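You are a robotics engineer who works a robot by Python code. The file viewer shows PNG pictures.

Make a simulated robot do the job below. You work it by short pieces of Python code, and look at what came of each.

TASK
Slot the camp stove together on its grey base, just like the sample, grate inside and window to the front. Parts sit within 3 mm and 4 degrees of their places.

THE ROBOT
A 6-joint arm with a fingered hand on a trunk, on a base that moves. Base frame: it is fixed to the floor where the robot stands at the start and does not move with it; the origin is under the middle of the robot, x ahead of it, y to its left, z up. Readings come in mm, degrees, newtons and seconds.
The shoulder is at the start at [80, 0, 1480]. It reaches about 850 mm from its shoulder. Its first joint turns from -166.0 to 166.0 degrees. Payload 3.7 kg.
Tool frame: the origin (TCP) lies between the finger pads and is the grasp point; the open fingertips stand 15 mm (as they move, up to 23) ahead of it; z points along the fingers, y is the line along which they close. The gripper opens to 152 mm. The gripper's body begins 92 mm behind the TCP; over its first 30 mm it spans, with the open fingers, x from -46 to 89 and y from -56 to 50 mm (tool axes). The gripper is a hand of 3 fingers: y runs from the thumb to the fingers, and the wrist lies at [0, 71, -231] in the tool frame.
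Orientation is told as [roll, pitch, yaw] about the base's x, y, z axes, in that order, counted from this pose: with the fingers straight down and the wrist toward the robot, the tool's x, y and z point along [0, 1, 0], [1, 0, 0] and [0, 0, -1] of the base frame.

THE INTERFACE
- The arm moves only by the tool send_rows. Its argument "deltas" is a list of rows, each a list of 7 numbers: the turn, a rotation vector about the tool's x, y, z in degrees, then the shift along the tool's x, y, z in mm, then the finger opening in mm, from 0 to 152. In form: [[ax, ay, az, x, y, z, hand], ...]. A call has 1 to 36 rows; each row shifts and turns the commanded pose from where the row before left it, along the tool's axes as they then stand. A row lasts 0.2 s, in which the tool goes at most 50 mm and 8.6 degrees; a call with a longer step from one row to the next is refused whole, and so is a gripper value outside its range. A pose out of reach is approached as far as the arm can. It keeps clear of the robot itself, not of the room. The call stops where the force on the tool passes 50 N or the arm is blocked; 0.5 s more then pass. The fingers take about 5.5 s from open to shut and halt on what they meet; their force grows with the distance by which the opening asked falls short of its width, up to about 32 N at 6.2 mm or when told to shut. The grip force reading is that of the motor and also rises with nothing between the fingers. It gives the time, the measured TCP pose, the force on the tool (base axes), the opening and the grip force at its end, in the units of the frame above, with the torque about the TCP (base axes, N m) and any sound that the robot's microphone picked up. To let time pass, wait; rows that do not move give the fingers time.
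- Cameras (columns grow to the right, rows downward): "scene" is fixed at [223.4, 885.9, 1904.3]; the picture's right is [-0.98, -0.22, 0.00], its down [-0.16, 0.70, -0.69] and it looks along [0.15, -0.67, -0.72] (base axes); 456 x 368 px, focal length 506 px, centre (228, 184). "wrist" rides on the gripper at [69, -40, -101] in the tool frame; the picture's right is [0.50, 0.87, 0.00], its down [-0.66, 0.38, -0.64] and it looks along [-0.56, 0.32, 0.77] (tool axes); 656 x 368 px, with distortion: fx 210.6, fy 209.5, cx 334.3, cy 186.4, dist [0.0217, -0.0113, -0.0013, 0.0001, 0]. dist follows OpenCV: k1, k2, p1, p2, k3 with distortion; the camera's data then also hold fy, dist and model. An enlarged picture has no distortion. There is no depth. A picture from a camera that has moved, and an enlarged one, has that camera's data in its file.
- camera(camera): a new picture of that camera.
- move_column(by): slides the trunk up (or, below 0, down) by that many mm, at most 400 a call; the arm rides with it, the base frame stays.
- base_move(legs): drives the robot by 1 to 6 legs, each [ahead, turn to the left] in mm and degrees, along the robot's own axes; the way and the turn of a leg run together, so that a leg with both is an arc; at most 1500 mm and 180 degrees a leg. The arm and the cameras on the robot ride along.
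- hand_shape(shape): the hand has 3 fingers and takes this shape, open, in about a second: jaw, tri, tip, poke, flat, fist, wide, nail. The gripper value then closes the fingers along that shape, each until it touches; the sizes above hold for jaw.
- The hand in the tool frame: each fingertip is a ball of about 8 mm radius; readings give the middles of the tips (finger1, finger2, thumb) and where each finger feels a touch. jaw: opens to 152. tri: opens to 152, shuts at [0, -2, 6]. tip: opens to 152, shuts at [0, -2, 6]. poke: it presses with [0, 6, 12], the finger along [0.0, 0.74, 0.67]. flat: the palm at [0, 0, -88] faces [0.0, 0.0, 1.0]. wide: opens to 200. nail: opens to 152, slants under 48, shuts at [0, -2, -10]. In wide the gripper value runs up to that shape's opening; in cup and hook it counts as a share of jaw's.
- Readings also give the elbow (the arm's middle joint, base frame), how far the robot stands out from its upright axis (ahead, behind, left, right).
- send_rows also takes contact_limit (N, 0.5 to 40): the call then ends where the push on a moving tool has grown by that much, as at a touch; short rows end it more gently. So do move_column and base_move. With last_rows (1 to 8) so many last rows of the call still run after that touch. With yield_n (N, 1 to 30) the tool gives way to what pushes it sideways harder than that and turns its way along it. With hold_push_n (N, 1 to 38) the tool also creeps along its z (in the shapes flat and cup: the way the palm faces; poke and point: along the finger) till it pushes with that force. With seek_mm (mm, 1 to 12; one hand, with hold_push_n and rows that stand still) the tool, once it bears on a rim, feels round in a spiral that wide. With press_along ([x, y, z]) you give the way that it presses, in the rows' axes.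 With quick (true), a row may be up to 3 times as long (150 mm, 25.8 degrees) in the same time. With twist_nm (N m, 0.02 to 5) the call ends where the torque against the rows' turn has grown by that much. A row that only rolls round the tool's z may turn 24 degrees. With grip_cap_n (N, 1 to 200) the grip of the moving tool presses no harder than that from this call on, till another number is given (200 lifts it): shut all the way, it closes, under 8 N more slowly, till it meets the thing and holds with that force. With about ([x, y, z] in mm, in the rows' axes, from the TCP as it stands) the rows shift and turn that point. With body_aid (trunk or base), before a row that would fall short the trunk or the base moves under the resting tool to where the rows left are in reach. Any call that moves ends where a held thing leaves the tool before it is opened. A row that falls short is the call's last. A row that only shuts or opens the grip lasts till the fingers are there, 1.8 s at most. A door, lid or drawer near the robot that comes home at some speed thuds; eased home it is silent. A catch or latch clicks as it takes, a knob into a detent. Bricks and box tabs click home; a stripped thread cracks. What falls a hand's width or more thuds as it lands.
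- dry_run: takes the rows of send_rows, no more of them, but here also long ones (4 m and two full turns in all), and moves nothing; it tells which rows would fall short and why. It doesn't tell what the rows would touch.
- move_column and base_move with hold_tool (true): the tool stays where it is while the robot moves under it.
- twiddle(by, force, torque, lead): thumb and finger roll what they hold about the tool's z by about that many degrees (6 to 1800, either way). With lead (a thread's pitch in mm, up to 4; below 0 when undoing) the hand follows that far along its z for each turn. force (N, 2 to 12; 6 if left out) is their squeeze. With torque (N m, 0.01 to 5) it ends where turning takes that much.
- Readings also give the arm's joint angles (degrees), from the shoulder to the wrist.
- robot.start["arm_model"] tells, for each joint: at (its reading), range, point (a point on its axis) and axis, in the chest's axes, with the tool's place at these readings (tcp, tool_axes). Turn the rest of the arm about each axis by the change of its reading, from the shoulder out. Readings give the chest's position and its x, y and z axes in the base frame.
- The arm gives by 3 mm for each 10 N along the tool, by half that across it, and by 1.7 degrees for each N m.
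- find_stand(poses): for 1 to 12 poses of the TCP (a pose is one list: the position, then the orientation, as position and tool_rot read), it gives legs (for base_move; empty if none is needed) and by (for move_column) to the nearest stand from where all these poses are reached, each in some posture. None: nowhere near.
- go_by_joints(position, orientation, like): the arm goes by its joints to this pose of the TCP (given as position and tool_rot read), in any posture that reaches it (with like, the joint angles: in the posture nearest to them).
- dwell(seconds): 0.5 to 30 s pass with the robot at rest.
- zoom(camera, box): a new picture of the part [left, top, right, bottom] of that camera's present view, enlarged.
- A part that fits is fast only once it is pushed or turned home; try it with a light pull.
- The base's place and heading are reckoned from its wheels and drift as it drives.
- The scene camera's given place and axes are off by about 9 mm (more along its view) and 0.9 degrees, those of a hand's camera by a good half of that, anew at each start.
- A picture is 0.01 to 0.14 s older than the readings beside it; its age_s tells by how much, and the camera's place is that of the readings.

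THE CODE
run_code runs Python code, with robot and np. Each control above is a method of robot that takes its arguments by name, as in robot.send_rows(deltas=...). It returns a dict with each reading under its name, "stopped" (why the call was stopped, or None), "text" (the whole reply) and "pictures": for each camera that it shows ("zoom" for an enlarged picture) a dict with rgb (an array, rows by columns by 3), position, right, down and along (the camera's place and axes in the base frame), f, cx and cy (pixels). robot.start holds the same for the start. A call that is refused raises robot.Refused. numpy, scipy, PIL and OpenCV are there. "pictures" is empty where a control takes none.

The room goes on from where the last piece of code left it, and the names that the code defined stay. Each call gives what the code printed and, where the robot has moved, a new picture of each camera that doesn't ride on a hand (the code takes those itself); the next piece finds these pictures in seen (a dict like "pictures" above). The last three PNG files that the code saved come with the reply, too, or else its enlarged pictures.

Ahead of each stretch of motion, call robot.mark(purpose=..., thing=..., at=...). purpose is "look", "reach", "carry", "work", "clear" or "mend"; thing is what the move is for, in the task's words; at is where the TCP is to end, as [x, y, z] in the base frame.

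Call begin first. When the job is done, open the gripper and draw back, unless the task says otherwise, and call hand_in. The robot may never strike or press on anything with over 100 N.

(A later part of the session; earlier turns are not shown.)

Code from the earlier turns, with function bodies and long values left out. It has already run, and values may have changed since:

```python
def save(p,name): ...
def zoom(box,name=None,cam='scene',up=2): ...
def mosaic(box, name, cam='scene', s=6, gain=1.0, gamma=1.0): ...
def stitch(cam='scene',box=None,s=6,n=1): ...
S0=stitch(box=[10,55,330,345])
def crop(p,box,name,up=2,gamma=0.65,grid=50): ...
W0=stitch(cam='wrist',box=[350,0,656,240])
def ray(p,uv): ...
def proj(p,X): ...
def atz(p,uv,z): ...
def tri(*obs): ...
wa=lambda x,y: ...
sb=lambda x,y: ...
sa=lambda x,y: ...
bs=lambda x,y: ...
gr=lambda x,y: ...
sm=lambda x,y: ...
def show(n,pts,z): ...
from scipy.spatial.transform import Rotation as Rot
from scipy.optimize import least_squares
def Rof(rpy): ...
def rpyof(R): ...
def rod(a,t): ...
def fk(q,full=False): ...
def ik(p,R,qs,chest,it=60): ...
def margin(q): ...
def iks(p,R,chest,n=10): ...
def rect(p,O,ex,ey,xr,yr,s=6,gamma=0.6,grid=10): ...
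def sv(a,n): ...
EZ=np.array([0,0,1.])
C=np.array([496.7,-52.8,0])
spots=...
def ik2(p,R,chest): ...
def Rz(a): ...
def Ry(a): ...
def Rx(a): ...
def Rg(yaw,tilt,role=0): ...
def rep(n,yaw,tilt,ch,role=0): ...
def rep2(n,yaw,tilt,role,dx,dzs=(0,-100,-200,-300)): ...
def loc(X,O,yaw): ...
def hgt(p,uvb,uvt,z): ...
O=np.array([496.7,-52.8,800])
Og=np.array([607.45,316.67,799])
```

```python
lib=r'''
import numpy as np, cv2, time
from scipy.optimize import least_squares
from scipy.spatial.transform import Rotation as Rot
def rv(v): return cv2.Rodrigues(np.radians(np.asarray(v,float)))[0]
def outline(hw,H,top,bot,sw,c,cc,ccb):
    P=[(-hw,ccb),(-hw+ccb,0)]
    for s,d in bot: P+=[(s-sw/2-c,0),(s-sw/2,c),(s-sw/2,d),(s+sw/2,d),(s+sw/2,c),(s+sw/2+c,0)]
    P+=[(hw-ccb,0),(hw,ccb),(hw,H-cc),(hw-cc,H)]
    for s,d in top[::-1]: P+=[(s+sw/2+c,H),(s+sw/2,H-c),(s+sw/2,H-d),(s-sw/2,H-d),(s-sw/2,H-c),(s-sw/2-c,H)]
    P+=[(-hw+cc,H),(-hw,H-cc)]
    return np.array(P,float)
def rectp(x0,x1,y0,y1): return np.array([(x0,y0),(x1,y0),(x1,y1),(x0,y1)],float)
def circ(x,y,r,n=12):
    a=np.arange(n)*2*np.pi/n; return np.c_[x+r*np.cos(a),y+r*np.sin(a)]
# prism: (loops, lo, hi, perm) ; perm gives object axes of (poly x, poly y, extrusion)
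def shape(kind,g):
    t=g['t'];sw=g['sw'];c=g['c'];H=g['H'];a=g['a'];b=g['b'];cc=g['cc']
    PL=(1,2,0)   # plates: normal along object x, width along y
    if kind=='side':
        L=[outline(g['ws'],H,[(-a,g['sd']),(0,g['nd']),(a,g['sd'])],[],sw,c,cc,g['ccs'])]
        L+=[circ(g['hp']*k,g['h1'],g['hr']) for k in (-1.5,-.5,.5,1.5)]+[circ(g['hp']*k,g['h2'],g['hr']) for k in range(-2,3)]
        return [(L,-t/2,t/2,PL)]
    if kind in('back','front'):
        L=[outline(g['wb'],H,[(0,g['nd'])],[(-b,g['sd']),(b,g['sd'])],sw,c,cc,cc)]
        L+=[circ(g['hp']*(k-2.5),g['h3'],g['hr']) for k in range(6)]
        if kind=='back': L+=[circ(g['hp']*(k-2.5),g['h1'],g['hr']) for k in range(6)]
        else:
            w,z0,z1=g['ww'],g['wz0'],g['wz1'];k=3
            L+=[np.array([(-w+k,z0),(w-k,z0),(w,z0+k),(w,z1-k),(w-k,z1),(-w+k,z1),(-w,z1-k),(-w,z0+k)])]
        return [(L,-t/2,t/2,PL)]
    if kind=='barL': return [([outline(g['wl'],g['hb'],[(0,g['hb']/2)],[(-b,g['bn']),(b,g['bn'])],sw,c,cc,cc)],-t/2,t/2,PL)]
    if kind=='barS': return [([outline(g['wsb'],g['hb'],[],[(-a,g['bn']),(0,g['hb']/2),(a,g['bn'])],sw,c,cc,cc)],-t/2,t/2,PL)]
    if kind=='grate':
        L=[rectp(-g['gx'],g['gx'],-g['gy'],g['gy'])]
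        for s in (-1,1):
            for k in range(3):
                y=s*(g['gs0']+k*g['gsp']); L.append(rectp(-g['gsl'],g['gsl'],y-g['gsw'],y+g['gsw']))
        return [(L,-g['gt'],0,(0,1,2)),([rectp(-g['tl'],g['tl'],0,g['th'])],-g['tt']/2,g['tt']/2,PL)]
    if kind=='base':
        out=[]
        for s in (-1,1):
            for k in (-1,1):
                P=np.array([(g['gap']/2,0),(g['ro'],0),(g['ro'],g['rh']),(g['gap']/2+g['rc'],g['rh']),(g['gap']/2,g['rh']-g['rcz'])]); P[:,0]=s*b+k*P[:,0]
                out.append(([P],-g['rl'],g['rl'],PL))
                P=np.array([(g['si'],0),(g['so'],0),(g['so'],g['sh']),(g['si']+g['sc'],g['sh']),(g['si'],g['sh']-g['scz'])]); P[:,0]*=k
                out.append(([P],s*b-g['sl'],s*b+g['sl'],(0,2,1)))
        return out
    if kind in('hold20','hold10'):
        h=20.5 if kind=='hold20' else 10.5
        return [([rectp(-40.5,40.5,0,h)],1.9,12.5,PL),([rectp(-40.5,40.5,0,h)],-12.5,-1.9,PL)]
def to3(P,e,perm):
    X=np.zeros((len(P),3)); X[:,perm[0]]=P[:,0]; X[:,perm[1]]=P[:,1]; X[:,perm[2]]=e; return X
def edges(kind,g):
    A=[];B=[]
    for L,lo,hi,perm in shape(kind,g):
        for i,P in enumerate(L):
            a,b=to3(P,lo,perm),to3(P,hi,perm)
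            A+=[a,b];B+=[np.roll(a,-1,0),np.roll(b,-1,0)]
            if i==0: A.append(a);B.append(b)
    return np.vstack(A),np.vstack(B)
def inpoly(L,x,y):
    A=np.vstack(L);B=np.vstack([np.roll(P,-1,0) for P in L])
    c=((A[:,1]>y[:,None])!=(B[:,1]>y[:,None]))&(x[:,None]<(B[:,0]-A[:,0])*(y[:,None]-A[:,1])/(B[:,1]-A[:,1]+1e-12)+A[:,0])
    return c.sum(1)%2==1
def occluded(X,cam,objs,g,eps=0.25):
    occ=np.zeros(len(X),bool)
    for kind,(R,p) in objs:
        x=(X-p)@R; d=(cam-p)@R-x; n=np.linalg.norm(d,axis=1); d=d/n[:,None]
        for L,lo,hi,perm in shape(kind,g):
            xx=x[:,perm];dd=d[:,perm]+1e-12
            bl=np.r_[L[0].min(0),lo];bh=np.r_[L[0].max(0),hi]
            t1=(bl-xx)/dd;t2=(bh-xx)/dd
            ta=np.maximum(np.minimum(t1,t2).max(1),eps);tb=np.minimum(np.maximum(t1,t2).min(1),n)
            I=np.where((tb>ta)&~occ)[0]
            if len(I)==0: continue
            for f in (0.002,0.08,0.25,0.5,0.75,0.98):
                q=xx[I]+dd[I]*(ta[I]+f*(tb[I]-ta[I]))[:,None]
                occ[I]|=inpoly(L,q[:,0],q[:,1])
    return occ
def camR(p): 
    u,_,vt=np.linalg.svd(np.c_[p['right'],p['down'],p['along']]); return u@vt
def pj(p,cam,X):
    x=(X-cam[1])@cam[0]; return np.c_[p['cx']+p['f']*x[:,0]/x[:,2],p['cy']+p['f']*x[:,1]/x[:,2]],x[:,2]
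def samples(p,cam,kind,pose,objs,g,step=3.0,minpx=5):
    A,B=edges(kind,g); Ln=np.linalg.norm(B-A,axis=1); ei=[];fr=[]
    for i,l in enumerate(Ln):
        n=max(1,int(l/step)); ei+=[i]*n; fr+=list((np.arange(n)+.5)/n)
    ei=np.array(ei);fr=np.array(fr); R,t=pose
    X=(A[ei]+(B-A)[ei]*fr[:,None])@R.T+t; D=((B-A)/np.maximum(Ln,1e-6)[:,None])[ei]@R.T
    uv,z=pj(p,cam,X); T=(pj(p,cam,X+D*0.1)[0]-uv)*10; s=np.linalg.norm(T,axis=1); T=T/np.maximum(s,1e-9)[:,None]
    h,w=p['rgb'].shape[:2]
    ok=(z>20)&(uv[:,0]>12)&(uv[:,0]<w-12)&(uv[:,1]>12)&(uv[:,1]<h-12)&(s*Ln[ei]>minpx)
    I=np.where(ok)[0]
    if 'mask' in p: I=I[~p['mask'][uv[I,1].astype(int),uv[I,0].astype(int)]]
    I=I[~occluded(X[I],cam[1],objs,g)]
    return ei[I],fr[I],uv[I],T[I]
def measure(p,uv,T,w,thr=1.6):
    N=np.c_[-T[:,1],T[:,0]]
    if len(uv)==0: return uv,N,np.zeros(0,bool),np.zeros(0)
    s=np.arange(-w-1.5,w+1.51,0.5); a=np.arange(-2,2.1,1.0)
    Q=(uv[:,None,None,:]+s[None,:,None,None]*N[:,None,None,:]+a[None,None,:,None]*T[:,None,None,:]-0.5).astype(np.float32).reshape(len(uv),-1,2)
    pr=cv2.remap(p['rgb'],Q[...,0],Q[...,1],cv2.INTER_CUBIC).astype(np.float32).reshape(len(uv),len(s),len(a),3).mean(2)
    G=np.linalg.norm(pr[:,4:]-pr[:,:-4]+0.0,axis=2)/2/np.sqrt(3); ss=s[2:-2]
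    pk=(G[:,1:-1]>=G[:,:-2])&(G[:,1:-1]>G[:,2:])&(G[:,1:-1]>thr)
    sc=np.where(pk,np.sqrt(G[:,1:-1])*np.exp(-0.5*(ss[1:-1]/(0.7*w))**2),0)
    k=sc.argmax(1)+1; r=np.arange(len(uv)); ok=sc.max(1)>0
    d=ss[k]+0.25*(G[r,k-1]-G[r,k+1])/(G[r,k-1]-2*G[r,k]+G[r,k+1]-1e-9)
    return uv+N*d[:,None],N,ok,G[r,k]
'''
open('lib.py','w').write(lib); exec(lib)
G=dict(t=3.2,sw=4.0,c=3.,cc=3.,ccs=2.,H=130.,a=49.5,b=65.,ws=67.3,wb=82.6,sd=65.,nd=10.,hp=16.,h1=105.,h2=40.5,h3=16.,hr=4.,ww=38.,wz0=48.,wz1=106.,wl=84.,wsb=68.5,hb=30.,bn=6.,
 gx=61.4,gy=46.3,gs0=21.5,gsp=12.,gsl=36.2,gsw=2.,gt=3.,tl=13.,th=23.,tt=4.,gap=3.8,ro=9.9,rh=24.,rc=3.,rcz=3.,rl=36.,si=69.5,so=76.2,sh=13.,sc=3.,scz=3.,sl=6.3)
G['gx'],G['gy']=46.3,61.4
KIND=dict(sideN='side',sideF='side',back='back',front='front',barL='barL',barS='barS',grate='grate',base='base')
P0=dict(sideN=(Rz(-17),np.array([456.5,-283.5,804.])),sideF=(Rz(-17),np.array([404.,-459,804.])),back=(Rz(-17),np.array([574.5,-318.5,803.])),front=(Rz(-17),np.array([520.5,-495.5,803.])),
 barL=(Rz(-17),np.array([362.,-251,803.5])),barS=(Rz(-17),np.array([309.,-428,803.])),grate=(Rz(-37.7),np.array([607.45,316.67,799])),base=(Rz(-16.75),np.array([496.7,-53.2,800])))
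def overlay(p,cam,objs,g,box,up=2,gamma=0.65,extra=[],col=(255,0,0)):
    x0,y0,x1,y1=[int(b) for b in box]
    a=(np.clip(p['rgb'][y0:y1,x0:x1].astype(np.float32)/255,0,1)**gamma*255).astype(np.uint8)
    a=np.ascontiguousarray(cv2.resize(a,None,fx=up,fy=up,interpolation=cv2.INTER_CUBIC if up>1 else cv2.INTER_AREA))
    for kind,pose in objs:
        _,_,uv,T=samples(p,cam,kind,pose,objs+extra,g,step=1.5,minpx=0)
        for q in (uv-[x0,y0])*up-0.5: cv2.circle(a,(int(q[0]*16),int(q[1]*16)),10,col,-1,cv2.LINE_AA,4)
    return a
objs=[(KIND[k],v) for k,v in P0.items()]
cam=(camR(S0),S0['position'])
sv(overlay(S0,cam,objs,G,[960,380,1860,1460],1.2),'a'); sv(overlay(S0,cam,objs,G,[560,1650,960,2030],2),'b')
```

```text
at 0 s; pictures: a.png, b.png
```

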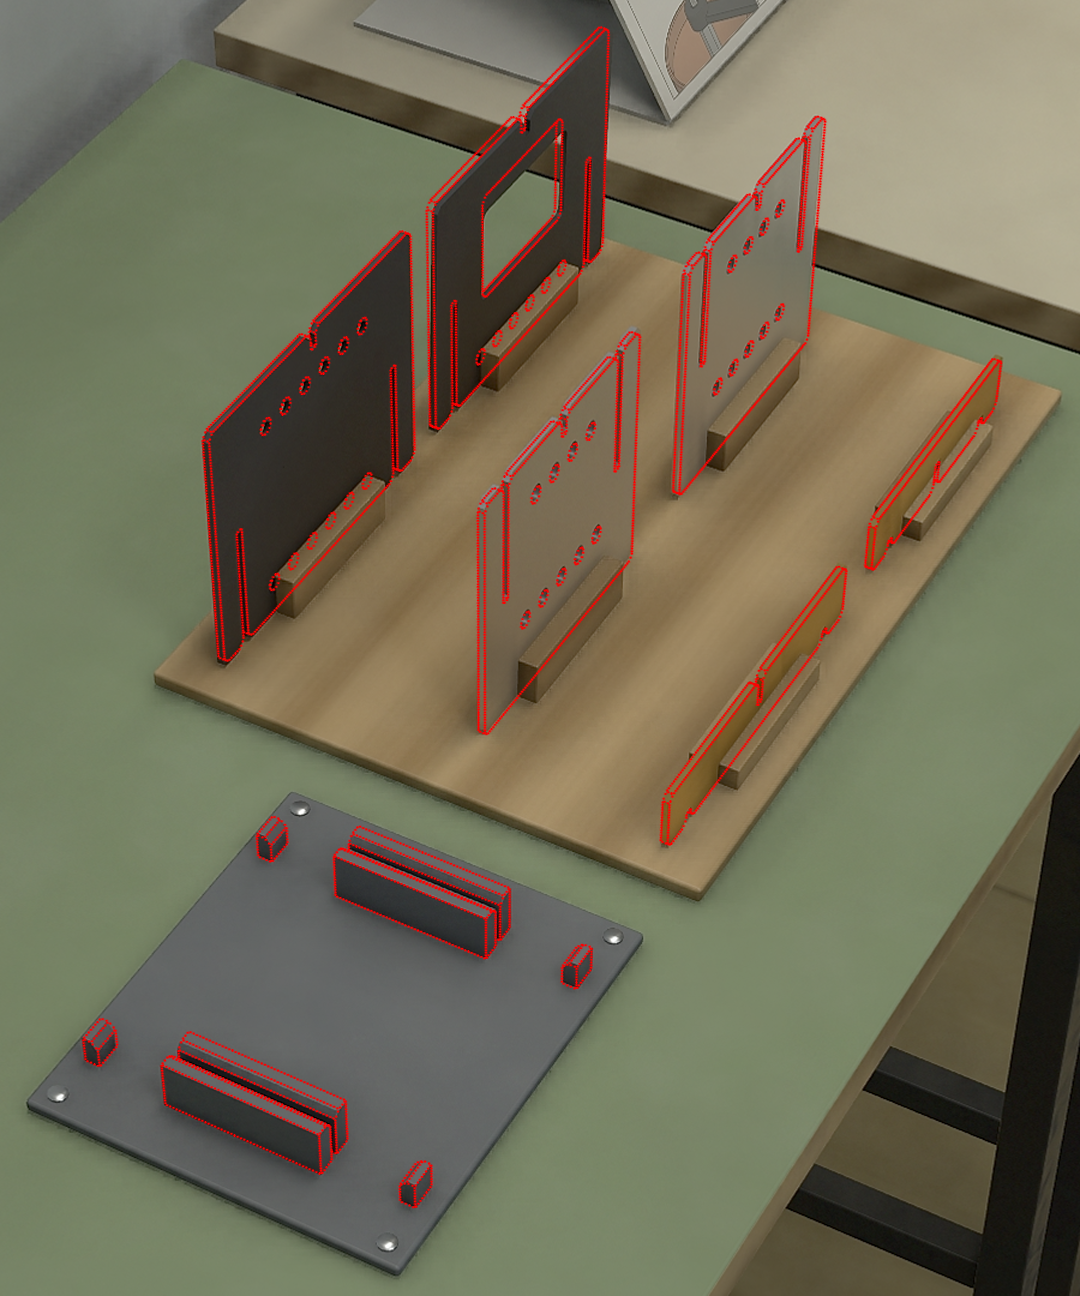

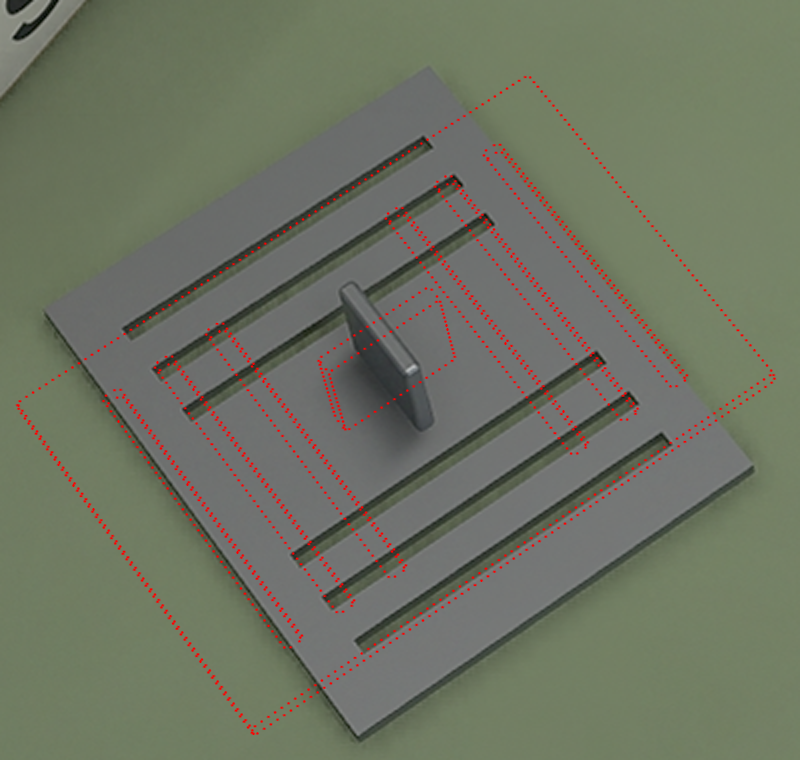

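```python
lib2=r'''
# state: CAL['scene'],CAL['wrist'] : 6-vectors (rot deg, pos mm) in the camera's own axes; pic['d'] per-picture pose noise
def camof(p,cal=None,d=None):
    cal=CAL[p['cam']] if cal is None else cal
    if 'R0' not in p: p['R0']=camR(p)
    R=p['R0']; t=np.array(p['position'],float)+R@cal[3:]; R=R@rv(cal[:3])
    if p['cam']=='wrist':
        d=p['d'] if d is None else d; D=rv(d[:3]); R=D@R; t=p['tcp']+D@(t-p['tcp'])+d[3:]
    return R,t
def padd(pose,d): return (pose[0]@rv(d[:3]),pose[1]+pose[0]@d[3:])
def fit(pics,free,gfree=(),cal=(),ws=(6,4,3,2.5,2.5),priors=(),dfree=True,sig=0.5,verbose=True,step=3.0):
    gfree=list(gfree); ix={};n=0
    for k in free: ix['o',k]=n;n+=6
    for k in cal: ix['c',k]=n;n+=6
    for i,p in enumerate(pics):
        if p['cam']=='wrist' and dfree: ix['d',i]=n;n+=6
    ig=n;n+=len(gfree)
    for w in ws:
        blocks=[]
        for i,p in enumerate(pics):
            cam=camof(p); objs=[(KIND[k],POSE[k]) for k in p['objs']]+p.get('extra',[])
            for k in p['objs']:
                if k in p.get('skip',()): continue
                ei,fr,uv,T=samples(p,cam,KIND[k],POSE[k],objs,G,step=step)
                m,N,ok,g=measure(p,uv,T,w*p.get('ws',1))
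                if ok.sum()>5: blocks.append((i,k,ei[ok],fr[ok,None],m[ok],N[ok]))
        for it in range(4):
            Hs=np.zeros((n,n));bs_=np.zeros(n);E={};dE={};st=[]
            for kd in set(KIND[b[1]] for b in blocks):
                E[kd]=edges(kd,G); dE[kd]=[]
                for j,gk in enumerate(gfree):
                    e=edges(kd,{**G,gk:G[gk]+0.01})
                    if np.abs(e[0]-E[kd][0]).max()>0: dE[kd].append((ig+j,e))
            for i,k,ei,fr,m,N in blocks:
                p=pics[i];kd=KIND[k];cam=camof(p)
                def res(cam=cam,pose=POSE[k],e=E[kd]):
                    X=(e[0][ei]*(1-fr)+e[1][ei]*fr)@pose[0].T+pose[1]
                    return ((pj(p,cam,X)[0]-m)*N).sum(1)
                r=res();J=[];I=[];e6=np.eye(6)*0.01
                if ('o',k) in ix:
                    for j in range(6): J.append(res(pose=padd(POSE[k],e6[j]))-r);I.append(ix['o',k]+j)
                if ('c',p['cam']) in ix:
                    for j in range(6): J.append(res(cam=camof(p,cal=CAL[p['cam']]+e6[j]))-r);I.append(ix['c',p['cam']]+j)
                if ('d',i) in ix:
                    for j in range(6): J.append(res(cam=camof(p,d=p['d']+e6[j]))-r);I.append(ix['d',i]+j)
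                for j,e in dE[kd]: J.append(res(e=e)-r);I.append(j)
                st.append((p['name'],k,len(r),np.median(np.abs(r))))
                if not I: continue
                s=sig*p.get('ws',1); c=s*max(1,w/2.5)
                J=np.array(J).T*100; W=1/(1+(r/c)**2)/s**2/6
                Hs[np.ix_(I,I)]+=J.T@(J*W[:,None]); bs_[I]+=J.T@(W*r)
            def pri(I,v,s):
                I=np.array(I);s=np.array(s,float); Hs[I,I]+=1/s**2; bs_[I]+=np.array(v)/s**2
            for key,o in ix.items():
                I=range(o,o+6)
                if key[0]=='c': pri(I,CAL[key[1]],[.6]*3+[6,6,10] if key[1]=='scene' else [.35]*3+[3.5,3.5,5])
                elif key[0]=='d': pri(I,pics[key[1]]['d'],[.08]*3+[.6]*3)
                else: pri(I,np.zeros(6),[10]*3+[20]*3)
            for j,gk in enumerate(gfree): pri([ig+j],[G[gk]-GP[gk]],[GS.get(gk,1.0+0.02*GP[gk])])
            for keys,fn in priors:
                ps=[POSE[k] for k in keys]; r=np.atleast_1d(fn(*ps));J=[];I=[]
                for a,k in enumerate(keys):
                    if ('o',k) not in ix: continue
                    for j in range(6):
                        q=list(ps);q[a]=padd(ps[a],np.eye(6)[j]*0.01); J.append((np.atleast_1d(fn(*q))-r)*100);I.append(ix['o',k]+j)
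                if I: J=np.array(J).T; Hs[np.ix_(I,I)]+=J.T@J; bs_[I]+=J.T@r
            dx=-np.linalg.solve(Hs,bs_)
            for key,o in ix.items():
                if key[0]=='o': POSE[key[1]]=padd(POSE[key[1]],dx[o:o+6])
                elif key[0]=='c': CAL[key[1]]=CAL[key[1]]+dx[o:o+6]
                else: pics[key[1]]['d']=pics[key[1]]['d']+dx[o:o+6]
            for j,gk in enumerate(gfree): G[gk]+=dx[ig+j]
    sd=np.sqrt(np.diag(np.linalg.inv(Hs)))
    if verbose:
        if verbose>0: print(' '.join(f'{a}/{b}:{c},{d:.2f}' for a,b,c,d in st))
        for key,o in ix.items():
            if key[0]=='o': print(key[1],pstr(POSE[key[1]]),'sd',sd[o:o+6])
            elif key[0]=='c': print(key[1],CAL[key[1]],'sd',sd[o:o+6])
            else: print(pics[key[1]]['name'],'d',pics[key[1]]['d'])
        if gfree: print({k:round(float(G[k]),2) for k in gfree})
def pstr(P): return f"{P[1]} rpy {Rot.from_matrix(P[0]).as_euler('xyz',degrees=True)}"
flat=lambda P:np.degrees(P[0][2,:2])/0.02
stand=lambda P:np.degrees(P[0][2,:2])/np.array([1.0,0.03])
samez=lambda A,B:(A[1][2]-B[1][2])/0.05
def handmask(p):
    a=cv2.resize(p['rgb'],None,fx=1/6,fy=1/6,interpolation=cv2.INTER_AREA).astype(np.float32)
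    m=((a[...,2]>1.3*a[...,0]+2)&(a[...,1]>1.3*a[...,0]+2))
    m=cv2.morphologyEx(m.astype(np.uint8),cv2.MORPH_OPEN,np.ones((2,2)))
    m=cv2.morphologyEx(m,cv2.MORPH_CLOSE,np.ones((7,7)))|(a.sum(2)<3)
    m=cv2.dilate(m.astype(np.uint8),np.ones((5,5)))
    return cv2.resize(m,p['rgb'].shape[1::-1],interpolation=cv2.INTER_NEAREST)>0
def prep(p,name,cam,objs,tcp=None):
    p.update(name=name,cam=cam,objs=list(objs)); p['rgb']=np.round(p['rgb']).astype(np.uint8); p['mask']=handmask(p); p['extra']=HOLD
    if cam=='wrist': p['d']=np.zeros(6); p['tcp']=np.array(tcp,float); p['ws']=1.5
    return p
'''
open('lib2.py','w').write(lib2); exec(lib2)
CAL=dict(scene=np.zeros(6),wrist=np.zeros(6))
POSE=dict(P0); POSE['grate']=(Rz(52.3),P0['grate'][1])
G.update(wz1=96.,wz0=46.,ww=40.); GP=dict(G); GS={}
RACK=['sideN','sideF','back','front','barL','barS']
HOLD=[]
def sethold():
    HOLD[:]=[('hold10' if k[:3]=='bar' else 'hold20',(Rz(-17),POSE[k][1])) for k in RACK]
sethold()
prep(S0,'S0','scene',RACK+['grate','base']); prep(W0,'W0','wrist',RACK,robot.start['position'])
PRI=[(['base'],flat),(['grate'],flat)]+[([k],stand) for k in RACK]+[([k,'sideN'],samez) for k in RACK[1:]]
tmp=[(['sideN'],lambda P:(P[1][2]-803)/0.1),(['base'],lambda P:(P[1][2]-800)/0.1),(['grate'],lambda P:(P[1][2]-799)/0.1)]
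t=time.time()
fit([S0],RACK+['grate','base'],priors=PRI+tmp,cal=['scene'],ws=(8,6,4))
fit([S0],RACK+['grate','base'],gfree=list(G),priors=PRI+tmp,cal=['scene'],ws=(5,4,3,2.5,2.5));sethold()
print(time.time()-t)
def ov(p,box,up,name,keys=None,gamma=0.65):
    keys=keys or p['objs']
    sv(overlay(p,camof(p),[(KIND[k],POSE[k]) for k in keys],G,box,up,gamma,extra=HOLD),name)
ov(S0,[1080,380,1560,1000],2,'a'); ov(W0,[2400,0,3936,1440],0.7,'b'); ov(S0,[960,1020,1510,1460],2,'c')
```

```text
S0/sideN:310,0.12 S0/sideF:311,0.12 S0/back:338,0.15 S0/front:438,0.36 S0/barL:169,0.10 S0/barS:134,0.19 S0/grate:701,0.44 S0/base:563,0.32
sideN [ 466.16 -288.23  803.03] rpy [  0.    -0.64 -17.07] sd [0.03 0.1  0.36 6.1  5.38 0.12]
sideF [ 413.93 -459.37  803.03] rpy [  0.    -0.59 -17.  ] sd [0.03 0.1  0.36 6.84 5.4  0.13]
back [ 583.31 -319.14  803.03] rpy [  0.01  -0.63 -16.96] sd [0.03 0.1  0.36 6.09 5.73 0.13]
front [ 530.25 -500.25  803.03] rpy [  0.01  -1.67 -17.  ] sd [0.03 0.11 0.36 6.87 5.76 0.23]
barL [ 371.26 -252.6   803.03] rpy [ -0.01  -0.5  -16.93] sd [0.03 0.31 0.36 6.07 5.17 0.12]
barS [ 317.92 -428.16  803.03] rpy [ -0.    -0.4  -16.98] sd [0.03 0.41 0.37 6.84 5.2  0.12]
grate [616.54 312.67 798.96] rpy [ 0.01 -0.   52.07] sd [0.02 0.02 0.36 5.1  4.98 0.1 ]
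base [505.34 -54.81 800.02] rpy [  0.    -0.01 -16.88] sd [0.02 0.02 0.36 5.31 5.3  0.1 ]
scene [ 0.2  -0.32  0.36  0.18  2.97  8.04] sd [0.06 0.25 0.26 5.47 3.8  3.65]
S0/sideN:312,0.08 S0/sideF:312,0.08 S0/back:338,0.07 S0/front:409,0.09 S0/barL:167,0.07 S0/barS:136,0.07 S0/grate:703,0.06 S0/base:538,0.13
sideN [ 456.39 -293.86  803.  ] rpy [  0.    -0.02 -16.68] sd [0.03 0.16 0.38 6.19 5.72 0.1 ]
sideF [ 404.42 -467.08  803.  ] rpy [ -0.     0.01 -16.69] sd [0.03 0.16 0.38 6.94 6.16 0.11]
back [ 573.43 -323.52  803.  ] rpy [  0.    -0.03 -16.66] sd [0.03 0.17 0.37 6.3  6.01 0.11]
front [ 521.17 -507.61  803.  ] rpy [ -0.    -1.23 -16.77] sd [0.03 0.17 0.37 7.08 6.46 0.19]
barL [ 361.43 -260.21  803.  ] rpy [ -0.    -0.02 -16.68] sd [0.03 0.43 0.37 6.11 5.55 0.11]
barS [ 308.13 -438.2   803.  ] rpy [ -0.    -0.09 -16.66] sd [0.03 0.49 0.38 6.89 6.02 0.11]
grate [605.53 309.84 799.  ] rpy [ 0.   -0.   52.31] sd [0.02 0.02 0.37 5.4  5.1  0.1 ]
base [495.49 -59.76 800.  ] rpy [ -0.     0.   -16.66] sd [0.02 0.02 0.37 5.4  5.36 0.1 ]
scene [ 0.27  0.1  -0.1  -0.04  2.44  7.03] sd [0.09 0.25 0.29 5.48 4.02 7.89]
{'t': 3.06, 'sw': 3.99, 'c': 3.57, 'cc': 3.07, 'ccs': 2.64, 'H': 130.77, 'a': 50.25, 'b': 65.41, 'ws': 68.35, 'wb': 83.42, 'sd': 65.32, 'nd': 9.95, 'hp': 16.0, 'h1': 105.0, 'h2': 40.5, 'h3': 16.0, 'hr': 4.0, 'ww': 40.35, 'wz0': 45.63, 'wz1': 96.2, 'wl': 85.46, 'wsb': 70.33, 'hb': 30.16, 'bn': 6.07, 'gx': 46.2, 'gy': 61.35, 'gs0': 21.1, 'gsp': 12.06, 'gsl': 36.16, 'gsw': 1.94, 'gt': 2.91, 'tl': 12.99, 'th': 23.58, 'tt': 3.37, 'gap': 3.33, 'ro': 10.02, 'rh': 23.97, 'rc': 2.07, 'rcz': 2.82, 'rl': 36.15, 'si': 69.35, 'so': 76.47, 'sh': 13.79, 'sc': 3.13, 'scz': 4.61, 'sl': 6.02}
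1.8670389652252197
at 0 s; pictures: a.png, b.png, c.png
```

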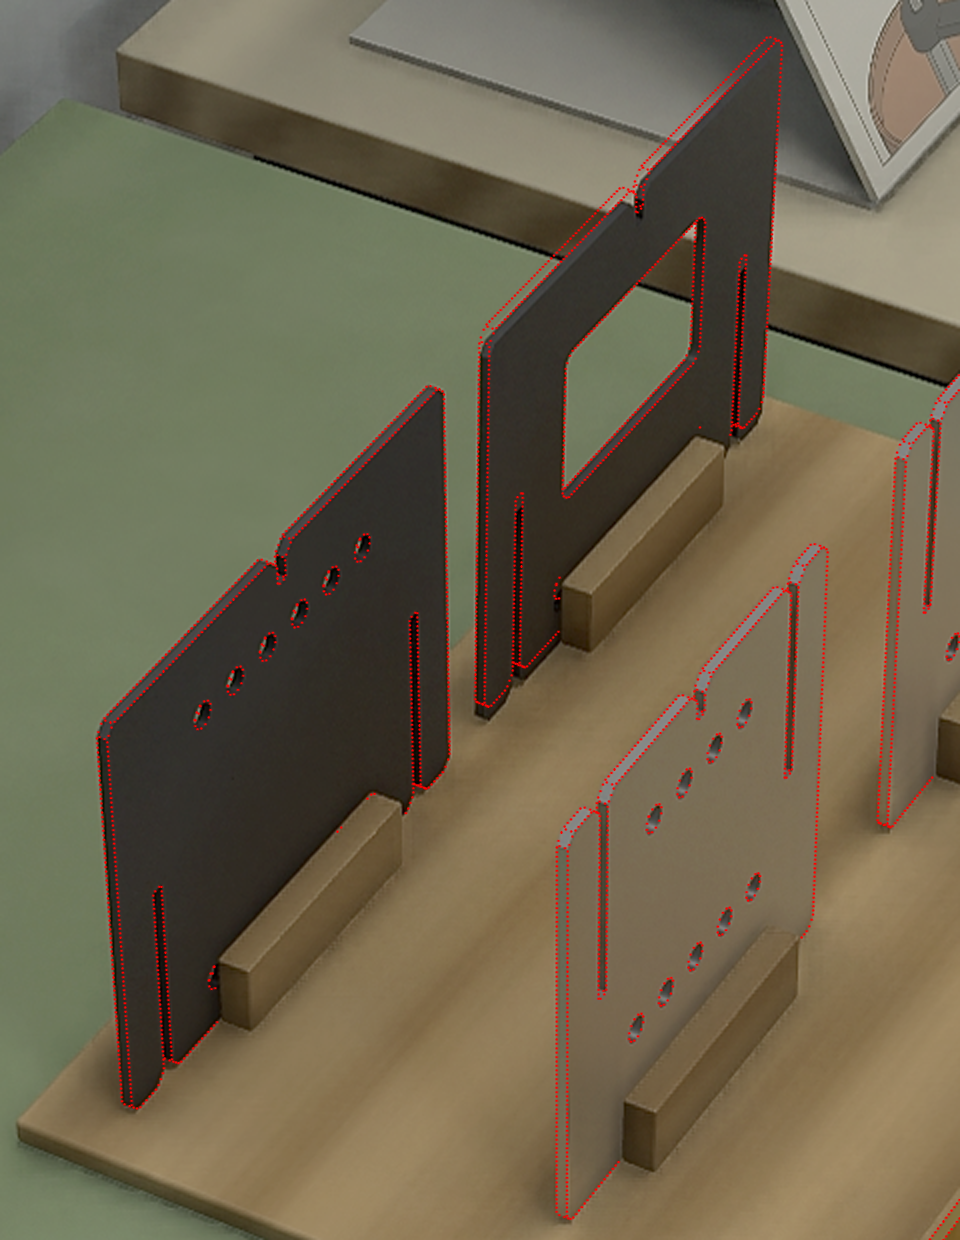

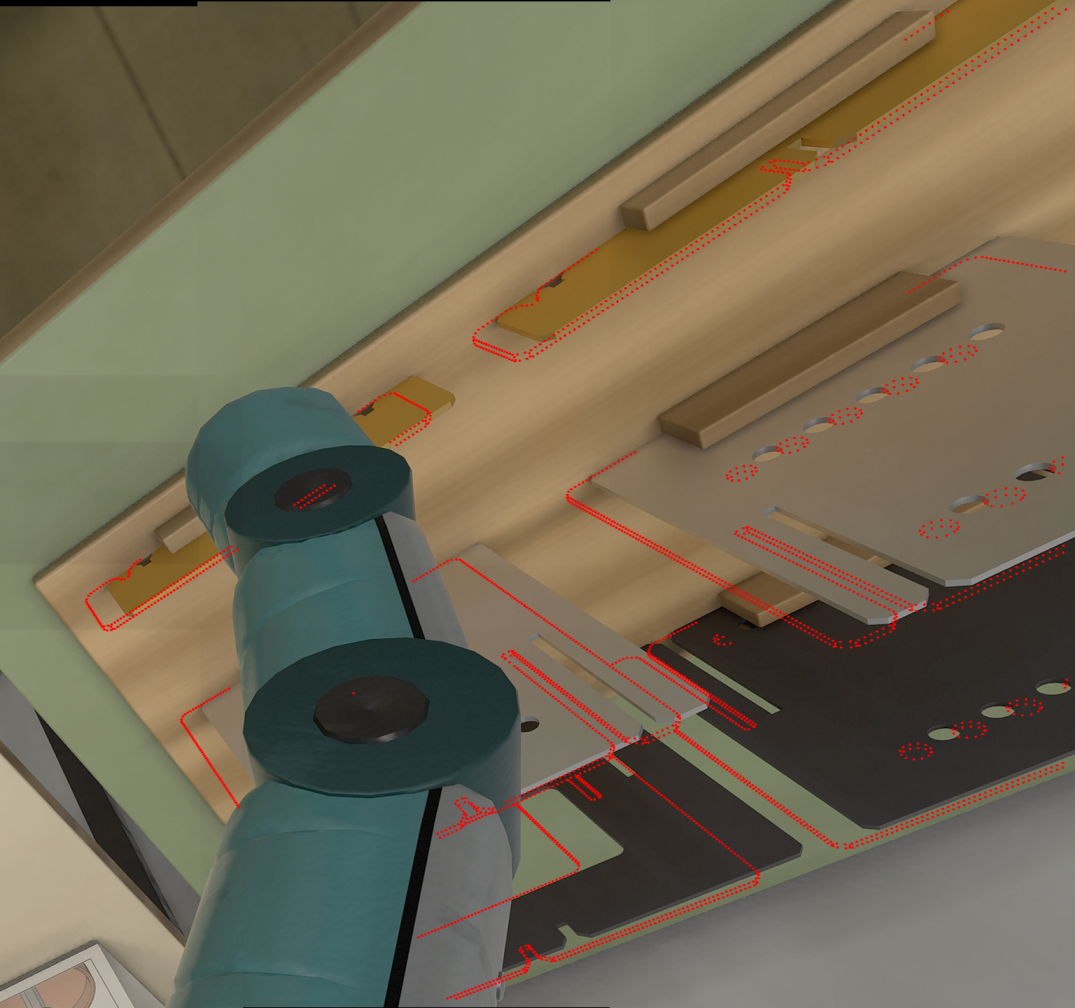

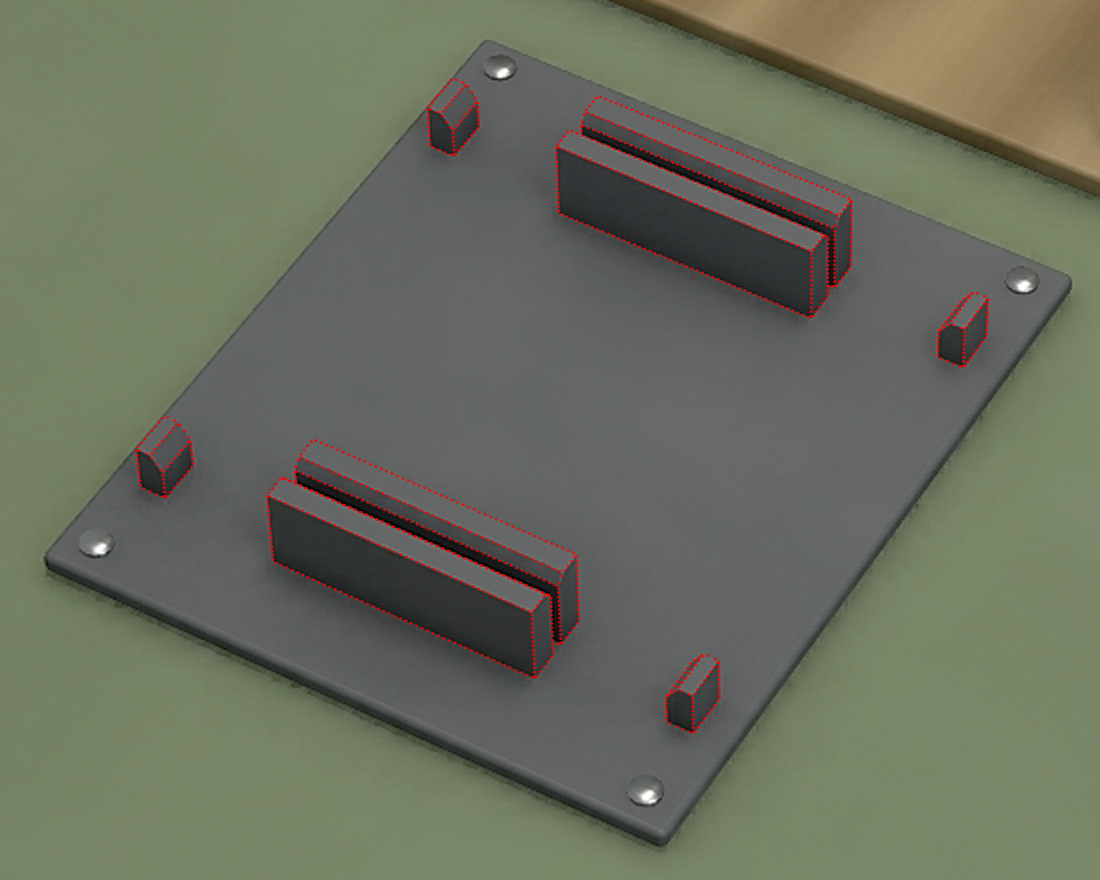

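```python
Ur=Rz(-16.68)[:,0];Vr=Rz(-16.68)[:,1]
POSE['front']=(POSE['back'][0].copy(),POSE['back'][1]-186.5*Vr); G['wz0']=GP['wz0']=50;G['wz1']=GP['wz1']=100.5
fit([S0],['front'],priors=PRI,gfree=['wz0','wz1','ww'],ws=(6,5,4,3,2.5))
def initd(p,pts):
    r=least_squares(lambda d:np.r_[np.concatenate([pj(p,camof(p,d=d),(POSE[k][0]@np.array(x,float)+POSE[k][1])[None])[0][0]-uv for k,x,uv in pts]),d/np.array([.3]*3+[8]*3)],p['d']); p['d']=r.x; print(r.x,r.fun)
initd(W0,[('sideN',(-1.5,-32,40.5),wa(837,388)),('sideN',(-1.5,32,40.5),wa(1026,284)),('sideN',(-1.5,-24,105),wa(1011,432)),('back',(0,-40,105),wa(989,628)),('barL',(0,-84,29),wa(652,291)),('sideF',(-1.5,50,65),wa(638,546)),('barS',(0,-69,29),wa(291,527))])
lib=lib.replace('minpx=5','minpx=2.5'); exec(lib)
fit([W0],[],ws=(6,4),verbose=True) if False else None
NOM=dict(H=130,a=50,b=65,ws=68,wb=83,wl=85,wsb=70,hb=30,gx=46,gy=61,gsp=12,rl=36)
for k in ['H','a','b','gsp']: GP[k]=NOM[k]; GS[k]=0.03
GS['gsp']=0.005; GP['gs0']=21; GS['gs0']=0.01
fit([S0,W0],RACK+['grate','base'],gfree=list(G),priors=PRI,cal=['scene','wrist'],ws=(5,4,3,2.5,2.5));sethold()
ov(W0,[2400,0,3936,1440],0.7,'b')
```

```text
S0/sideN:310,0.07 S0/sideF:310,0.08 S0/back:337,0.07 S0/front:422,0.12 S0/barL:165,0.07 S0/barS:134,0.06 S0/grate:703,0.05 S0/base:538,0.13
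front [ 521.06 -507.27  803.  ] rpy [  0.    -1.18 -16.76] sd [0.03 0.09 0.04 0.23 0.33 0.05]
{'wz0': 45.93, 'wz1': 96.4, 'ww': 40.35}
[ 0.16 -0.24 -0.36 -8.31 -8.82  3.13] [ 2.1   0.92 -1.59  0.47  2.21  1.71  0.47 -0.3  -1.27 -1.61 -4.58 -2.46  2.48  0.99  0.52 -0.81 -1.21 -1.04 -1.1   0.39]
S0/sideN:377,0.10 S0/sideF:373,0.10 S0/back:410,0.09 S0/front:436,0.16 S0/barL:169,0.09 S0/barS:134,0.08 S0/grate:686,0.06 S0/base:506,0.13 W0/sideN:298,0.09 W0/sideF:191,0.07 W0/back:213,0.15 W0/front:106,1.81 W0/barL:132,0.09 W0/barS:80,0.07
sideN [ 458.15 -284.36  803.7 ] rpy [  0.01  -0.02 -16.52] sd [0.03 0.08 0.22 3.08 3.34 3.42]
sideF [ 406.96 -456.92  803.7 ] rpy [  0.    -0.01 -16.52] sd [0.03 0.08 0.22 3.22 3.34 3.42]
back [ 574.65 -313.77  803.69] rpy [  0.    -0.04 -16.51] sd [0.03 0.07 0.22 3.09 3.54 3.42]
front [ 522.7  -495.05  803.71] rpy [  0.01  -1.19 -16.59] sd [0.03 0.1  0.22 3.23 3.54 3.44]
barL [ 363.67 -251.19  803.7 ] rpy [ -0.    -0.02 -16.53] sd [0.03 0.29 0.22 3.06 3.22 3.42]
barS [ 311.07 -428.46  803.7 ] rpy [  0.    -0.05 -16.53] sd [0.03 0.34 0.22 3.22 3.22 3.42]
grate [605.27 315.77 798.7 ] rpy [ 0.    0.   52.45] sd [0.02 0.02 0.22 3.04 3.92 3.66]
base [496.22 -50.69 801.68] rpy [ -0.    -0.   -16.52] sd [0.02 0.02 0.22 3.13 3.44 3.56]
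scene [ 0.32 -0.01 -0.19 -0.53  8.96  9.76] sd [0.04 0.15 0.16 4.53 3.07 3.95]
wrist [ 0.28 -0.13  0.05 -0.59  2.87 -2.99] sd [0.09 0.16 0.18 2.92 2.89 3.85]
W0 d [ 0.01  0.01 -0.01  0.   -0.04  0.09]
{'t': 3.02, 'sw': 4.11, 'c': 3.51, 'cc': 3.03, 'ccs': 2.9, 'H': 130.0, 'a': 50.0, 'b': 65.0, 'ws': 68.03, 'wb': 83.0, 'sd': 64.97, 'nd': 9.97, 'hp': 16.01, 'h1': 103.94, 'h2': 39.97, 'h3': 15.0, 'hr': 4.03, 'ww': 40.13, 'wz0': 46.93, 'wz1': 97.18, 'wl': 84.99, 'wsb': 70.02, 'hb': 30.03, 'bn': 5.96, 'gx': 45.97, 'gy': 61.07, 'gs0': 21.0, 'gsp': 12.0, 'gsl': 35.98, 'gsw': 1.93, 'gt': 2.89, 'tl': 12.93, 'th': 23.47, 'tt': 3.35, 'gap': 3.29, 'ro': 9.95, 'rh': 23.8, 'rc': 2.07, 'rcz': 2.81, 'rl': 35.9, 'si': 68.92, 'so': 75.92, 'sh': 13.58, 'sc': 3.11, 'scz': 4.38, 'sl': 5.99}
at 0 s; pictures: b.png
```

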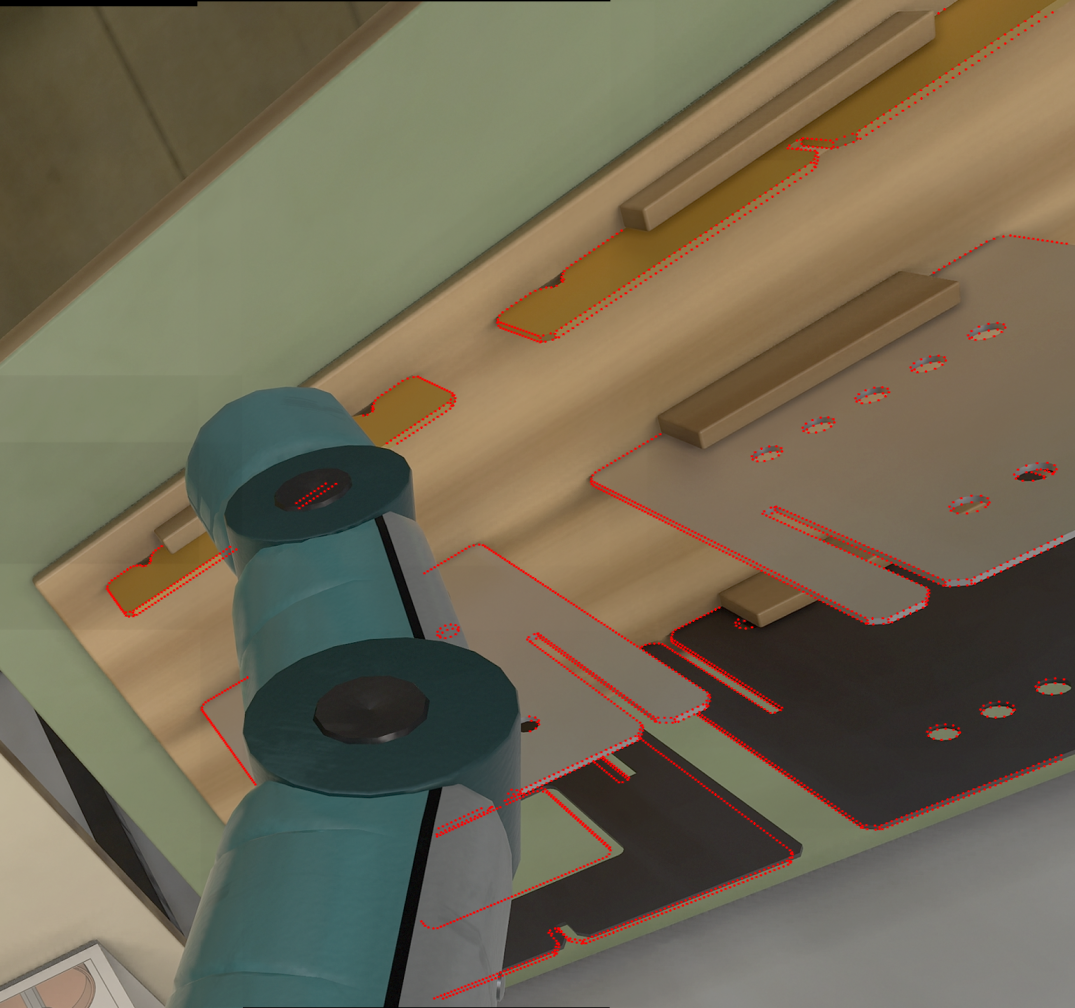

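```python
Ur=Rz(-16.52)[:,0];Vr=Rz(-16.52)[:,1]
def initpose(k,obs,up=True,z=None):
    P=POSE[k]
    def f(d):
        Q=padd(P,d); r=[pj(p,camof(p),(Q[0]@np.array(x,float)+Q[1])[None])[0][0]-uv for p,x,uv in obs]
        if up: r.append(flat(Q))
        if z is not None: r.append([(Q[1][2]-z)*10])
        return np.concatenate(r+[d*0.01])
    r=least_squares(f,np.zeros(6)); POSE[k]=padd(P,r.x); print(k,pstr(POSE[k]),r.fun[:2*len(obs)])
initpose('front',[(S0,(-1.5,65,65),sa(519,508)),(S0,(-1.5,-65,65),sa(742,268)),(W0,(-1.5,81.5,128.5),(2400+801/.7,849/.7))],z=803.7)
G['wz0']=GP['wz0']=50;G['wz1']=GP['wz1']=100
fit([S0,W0],['front'],priors=PRI,gfree=['wz0','wz1','ww'],ws=(6,5,4,3,2.5),verbose=-1)
G.update(NOM); G.update(t=3.,sw=4.,c=3.5,cc=3.,ccs=3.,sd=65.,nd=10.,hp=16.,h1=104.,h2=40.,h3=15.,hr=4.,bn=6.); 
fit([S0,W0],RACK+['grate','base'],priors=PRI,cal=['scene','wrist'],ws=(3,2.5,2.5));sethold()
# sample
REL=dict(L=('side',Rz(90),[0,65,0]),R=('side',Rz(90),[0,-65,0]),B=('back',Rz(0),[50,0,0]),F=('front',Rz(0),[-50,0,0]),BL=('barL',Rz(0),[0,0,114]),BS=('barS',Rz(90),[0,0,114]),GR=('grate',Rz(0),[0,0,27]))
KIND['sbase']='base'; POSE['sbase']=(Rz(-16.5),np.array([777,204,835.]))
initpose('sbase',[(S0,(-76,71,0),sm(606,919)),(S0,(-76,-59,0),sm(920,573)),(S0,(-51.5,40,15),sm(599,760)),(S0,(-51.5,-40,15),sm(796,550)),(S0,(48.5,40,104),sm(226,397)),(S0,(32,66.5,40),sm(263,649))])
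SM=['sbase']
for k,(kd,R,t) in REL.items():
    KIND['s'+k]=kd; POSE['s'+k]=(POSE['sbase'][0]@R,POSE['sbase'][0]@np.array(t,float)+POSE['sbase'][1]); SM.append('s'+k)
Ss=dict(S0); Ss['objs']=SM; Ss['mask']=np.zeros_like(S0['mask'])
ov(Ss,[120,1050,830,1700],1.7,'a',gamma=0.5)
```

```text
front [ 520.48 -490.64  803.68] rpy [ -0.    -0.   -16.08] [ 1.03  0.56 -0.27  0.4   0.3   0.87]
front [ 522.04 -491.13  803.7 ] rpy [  0.    -1.33 -16.51] sd [0.03 0.06 0.04 0.09 0.08 0.04]
W0 d [ 0.01  0.01 -0.01 -0.02 -0.02  0.13]
{'wz0': 49.88, 'wz1': 99.95, 'ww': 39.99}
S0/sideN:380,0.09 S0/sideF:379,0.09 S0/back:408,0.08 S0/front:462,0.08 S0/barL:174,0.09 S0/barS:140,0.10 S0/grate:686,0.07 S0/base:519,0.14 W0/sideN:300,0.15 W0/sideF:195,0.14 W0/back:216,0.19 W0/front:184,0.21 W0/barL:136,0.11 W0/barS:87,0.10
sideN [ 458.27 -284.34  803.66] rpy [  0.    -0.03 -16.53] sd [0.03 0.06 0.22 3.06 3.33 3.41]
sideF [ 407.07 -456.86  803.66] rpy [  0.    -0.02 -16.53] sd [0.03 0.07 0.22 3.21 3.33 3.41]
back [ 574.79 -313.77  803.66] rpy [ -0.    -0.05 -16.51] sd [0.03 0.06 0.22 3.07 3.53 3.41]
front [ 522.17 -491.08  803.66] rpy [  0.01  -1.34 -16.52] sd [0.03 0.07 0.22 3.2  3.53 3.43]
barL [ 363.8  -251.14  803.66] rpy [ -0.     0.01 -16.53] sd [0.03 0.22 0.22 3.05 3.21 3.41]
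barS [ 311.19 -428.4   803.66] rpy [  0.    -0.01 -16.53] sd [0.03 0.28 0.22 3.21 3.21 3.41]
grate [605.32 315.89 799.  ] rpy [-0.   -0.   52.45] sd [0.02 0.02 0.22 2.99 3.88 3.52]
base [496.44 -50.96 801.36] rpy [ -0.     0.   -16.53] sd [0.02 0.02 0.22 3.08 3.36 3.48]
scene [ 0.3  -0.02 -0.19 -0.36  8.47  9.73] sd [0.03 0.15 0.16 4.5  3.01 3.89]
wrist [ 0.27 -0.13  0.06 -0.49  2.73 -2.93] sd [0.08 0.16 0.18 2.91 2.88 3.85]
W0 d [ 0.01  0.01 -0.01  0.   -0.04  0.08]
sbase [784.27 176.06 840.74] rpy [  0.    -0.   -16.35] [-0.03 -0.15 -0.13 -0.34  0.66  0.52 -0.34  0.8  -0.78 -0.17  0.61 -0.64]
at 0 s; pictures: a.png
```

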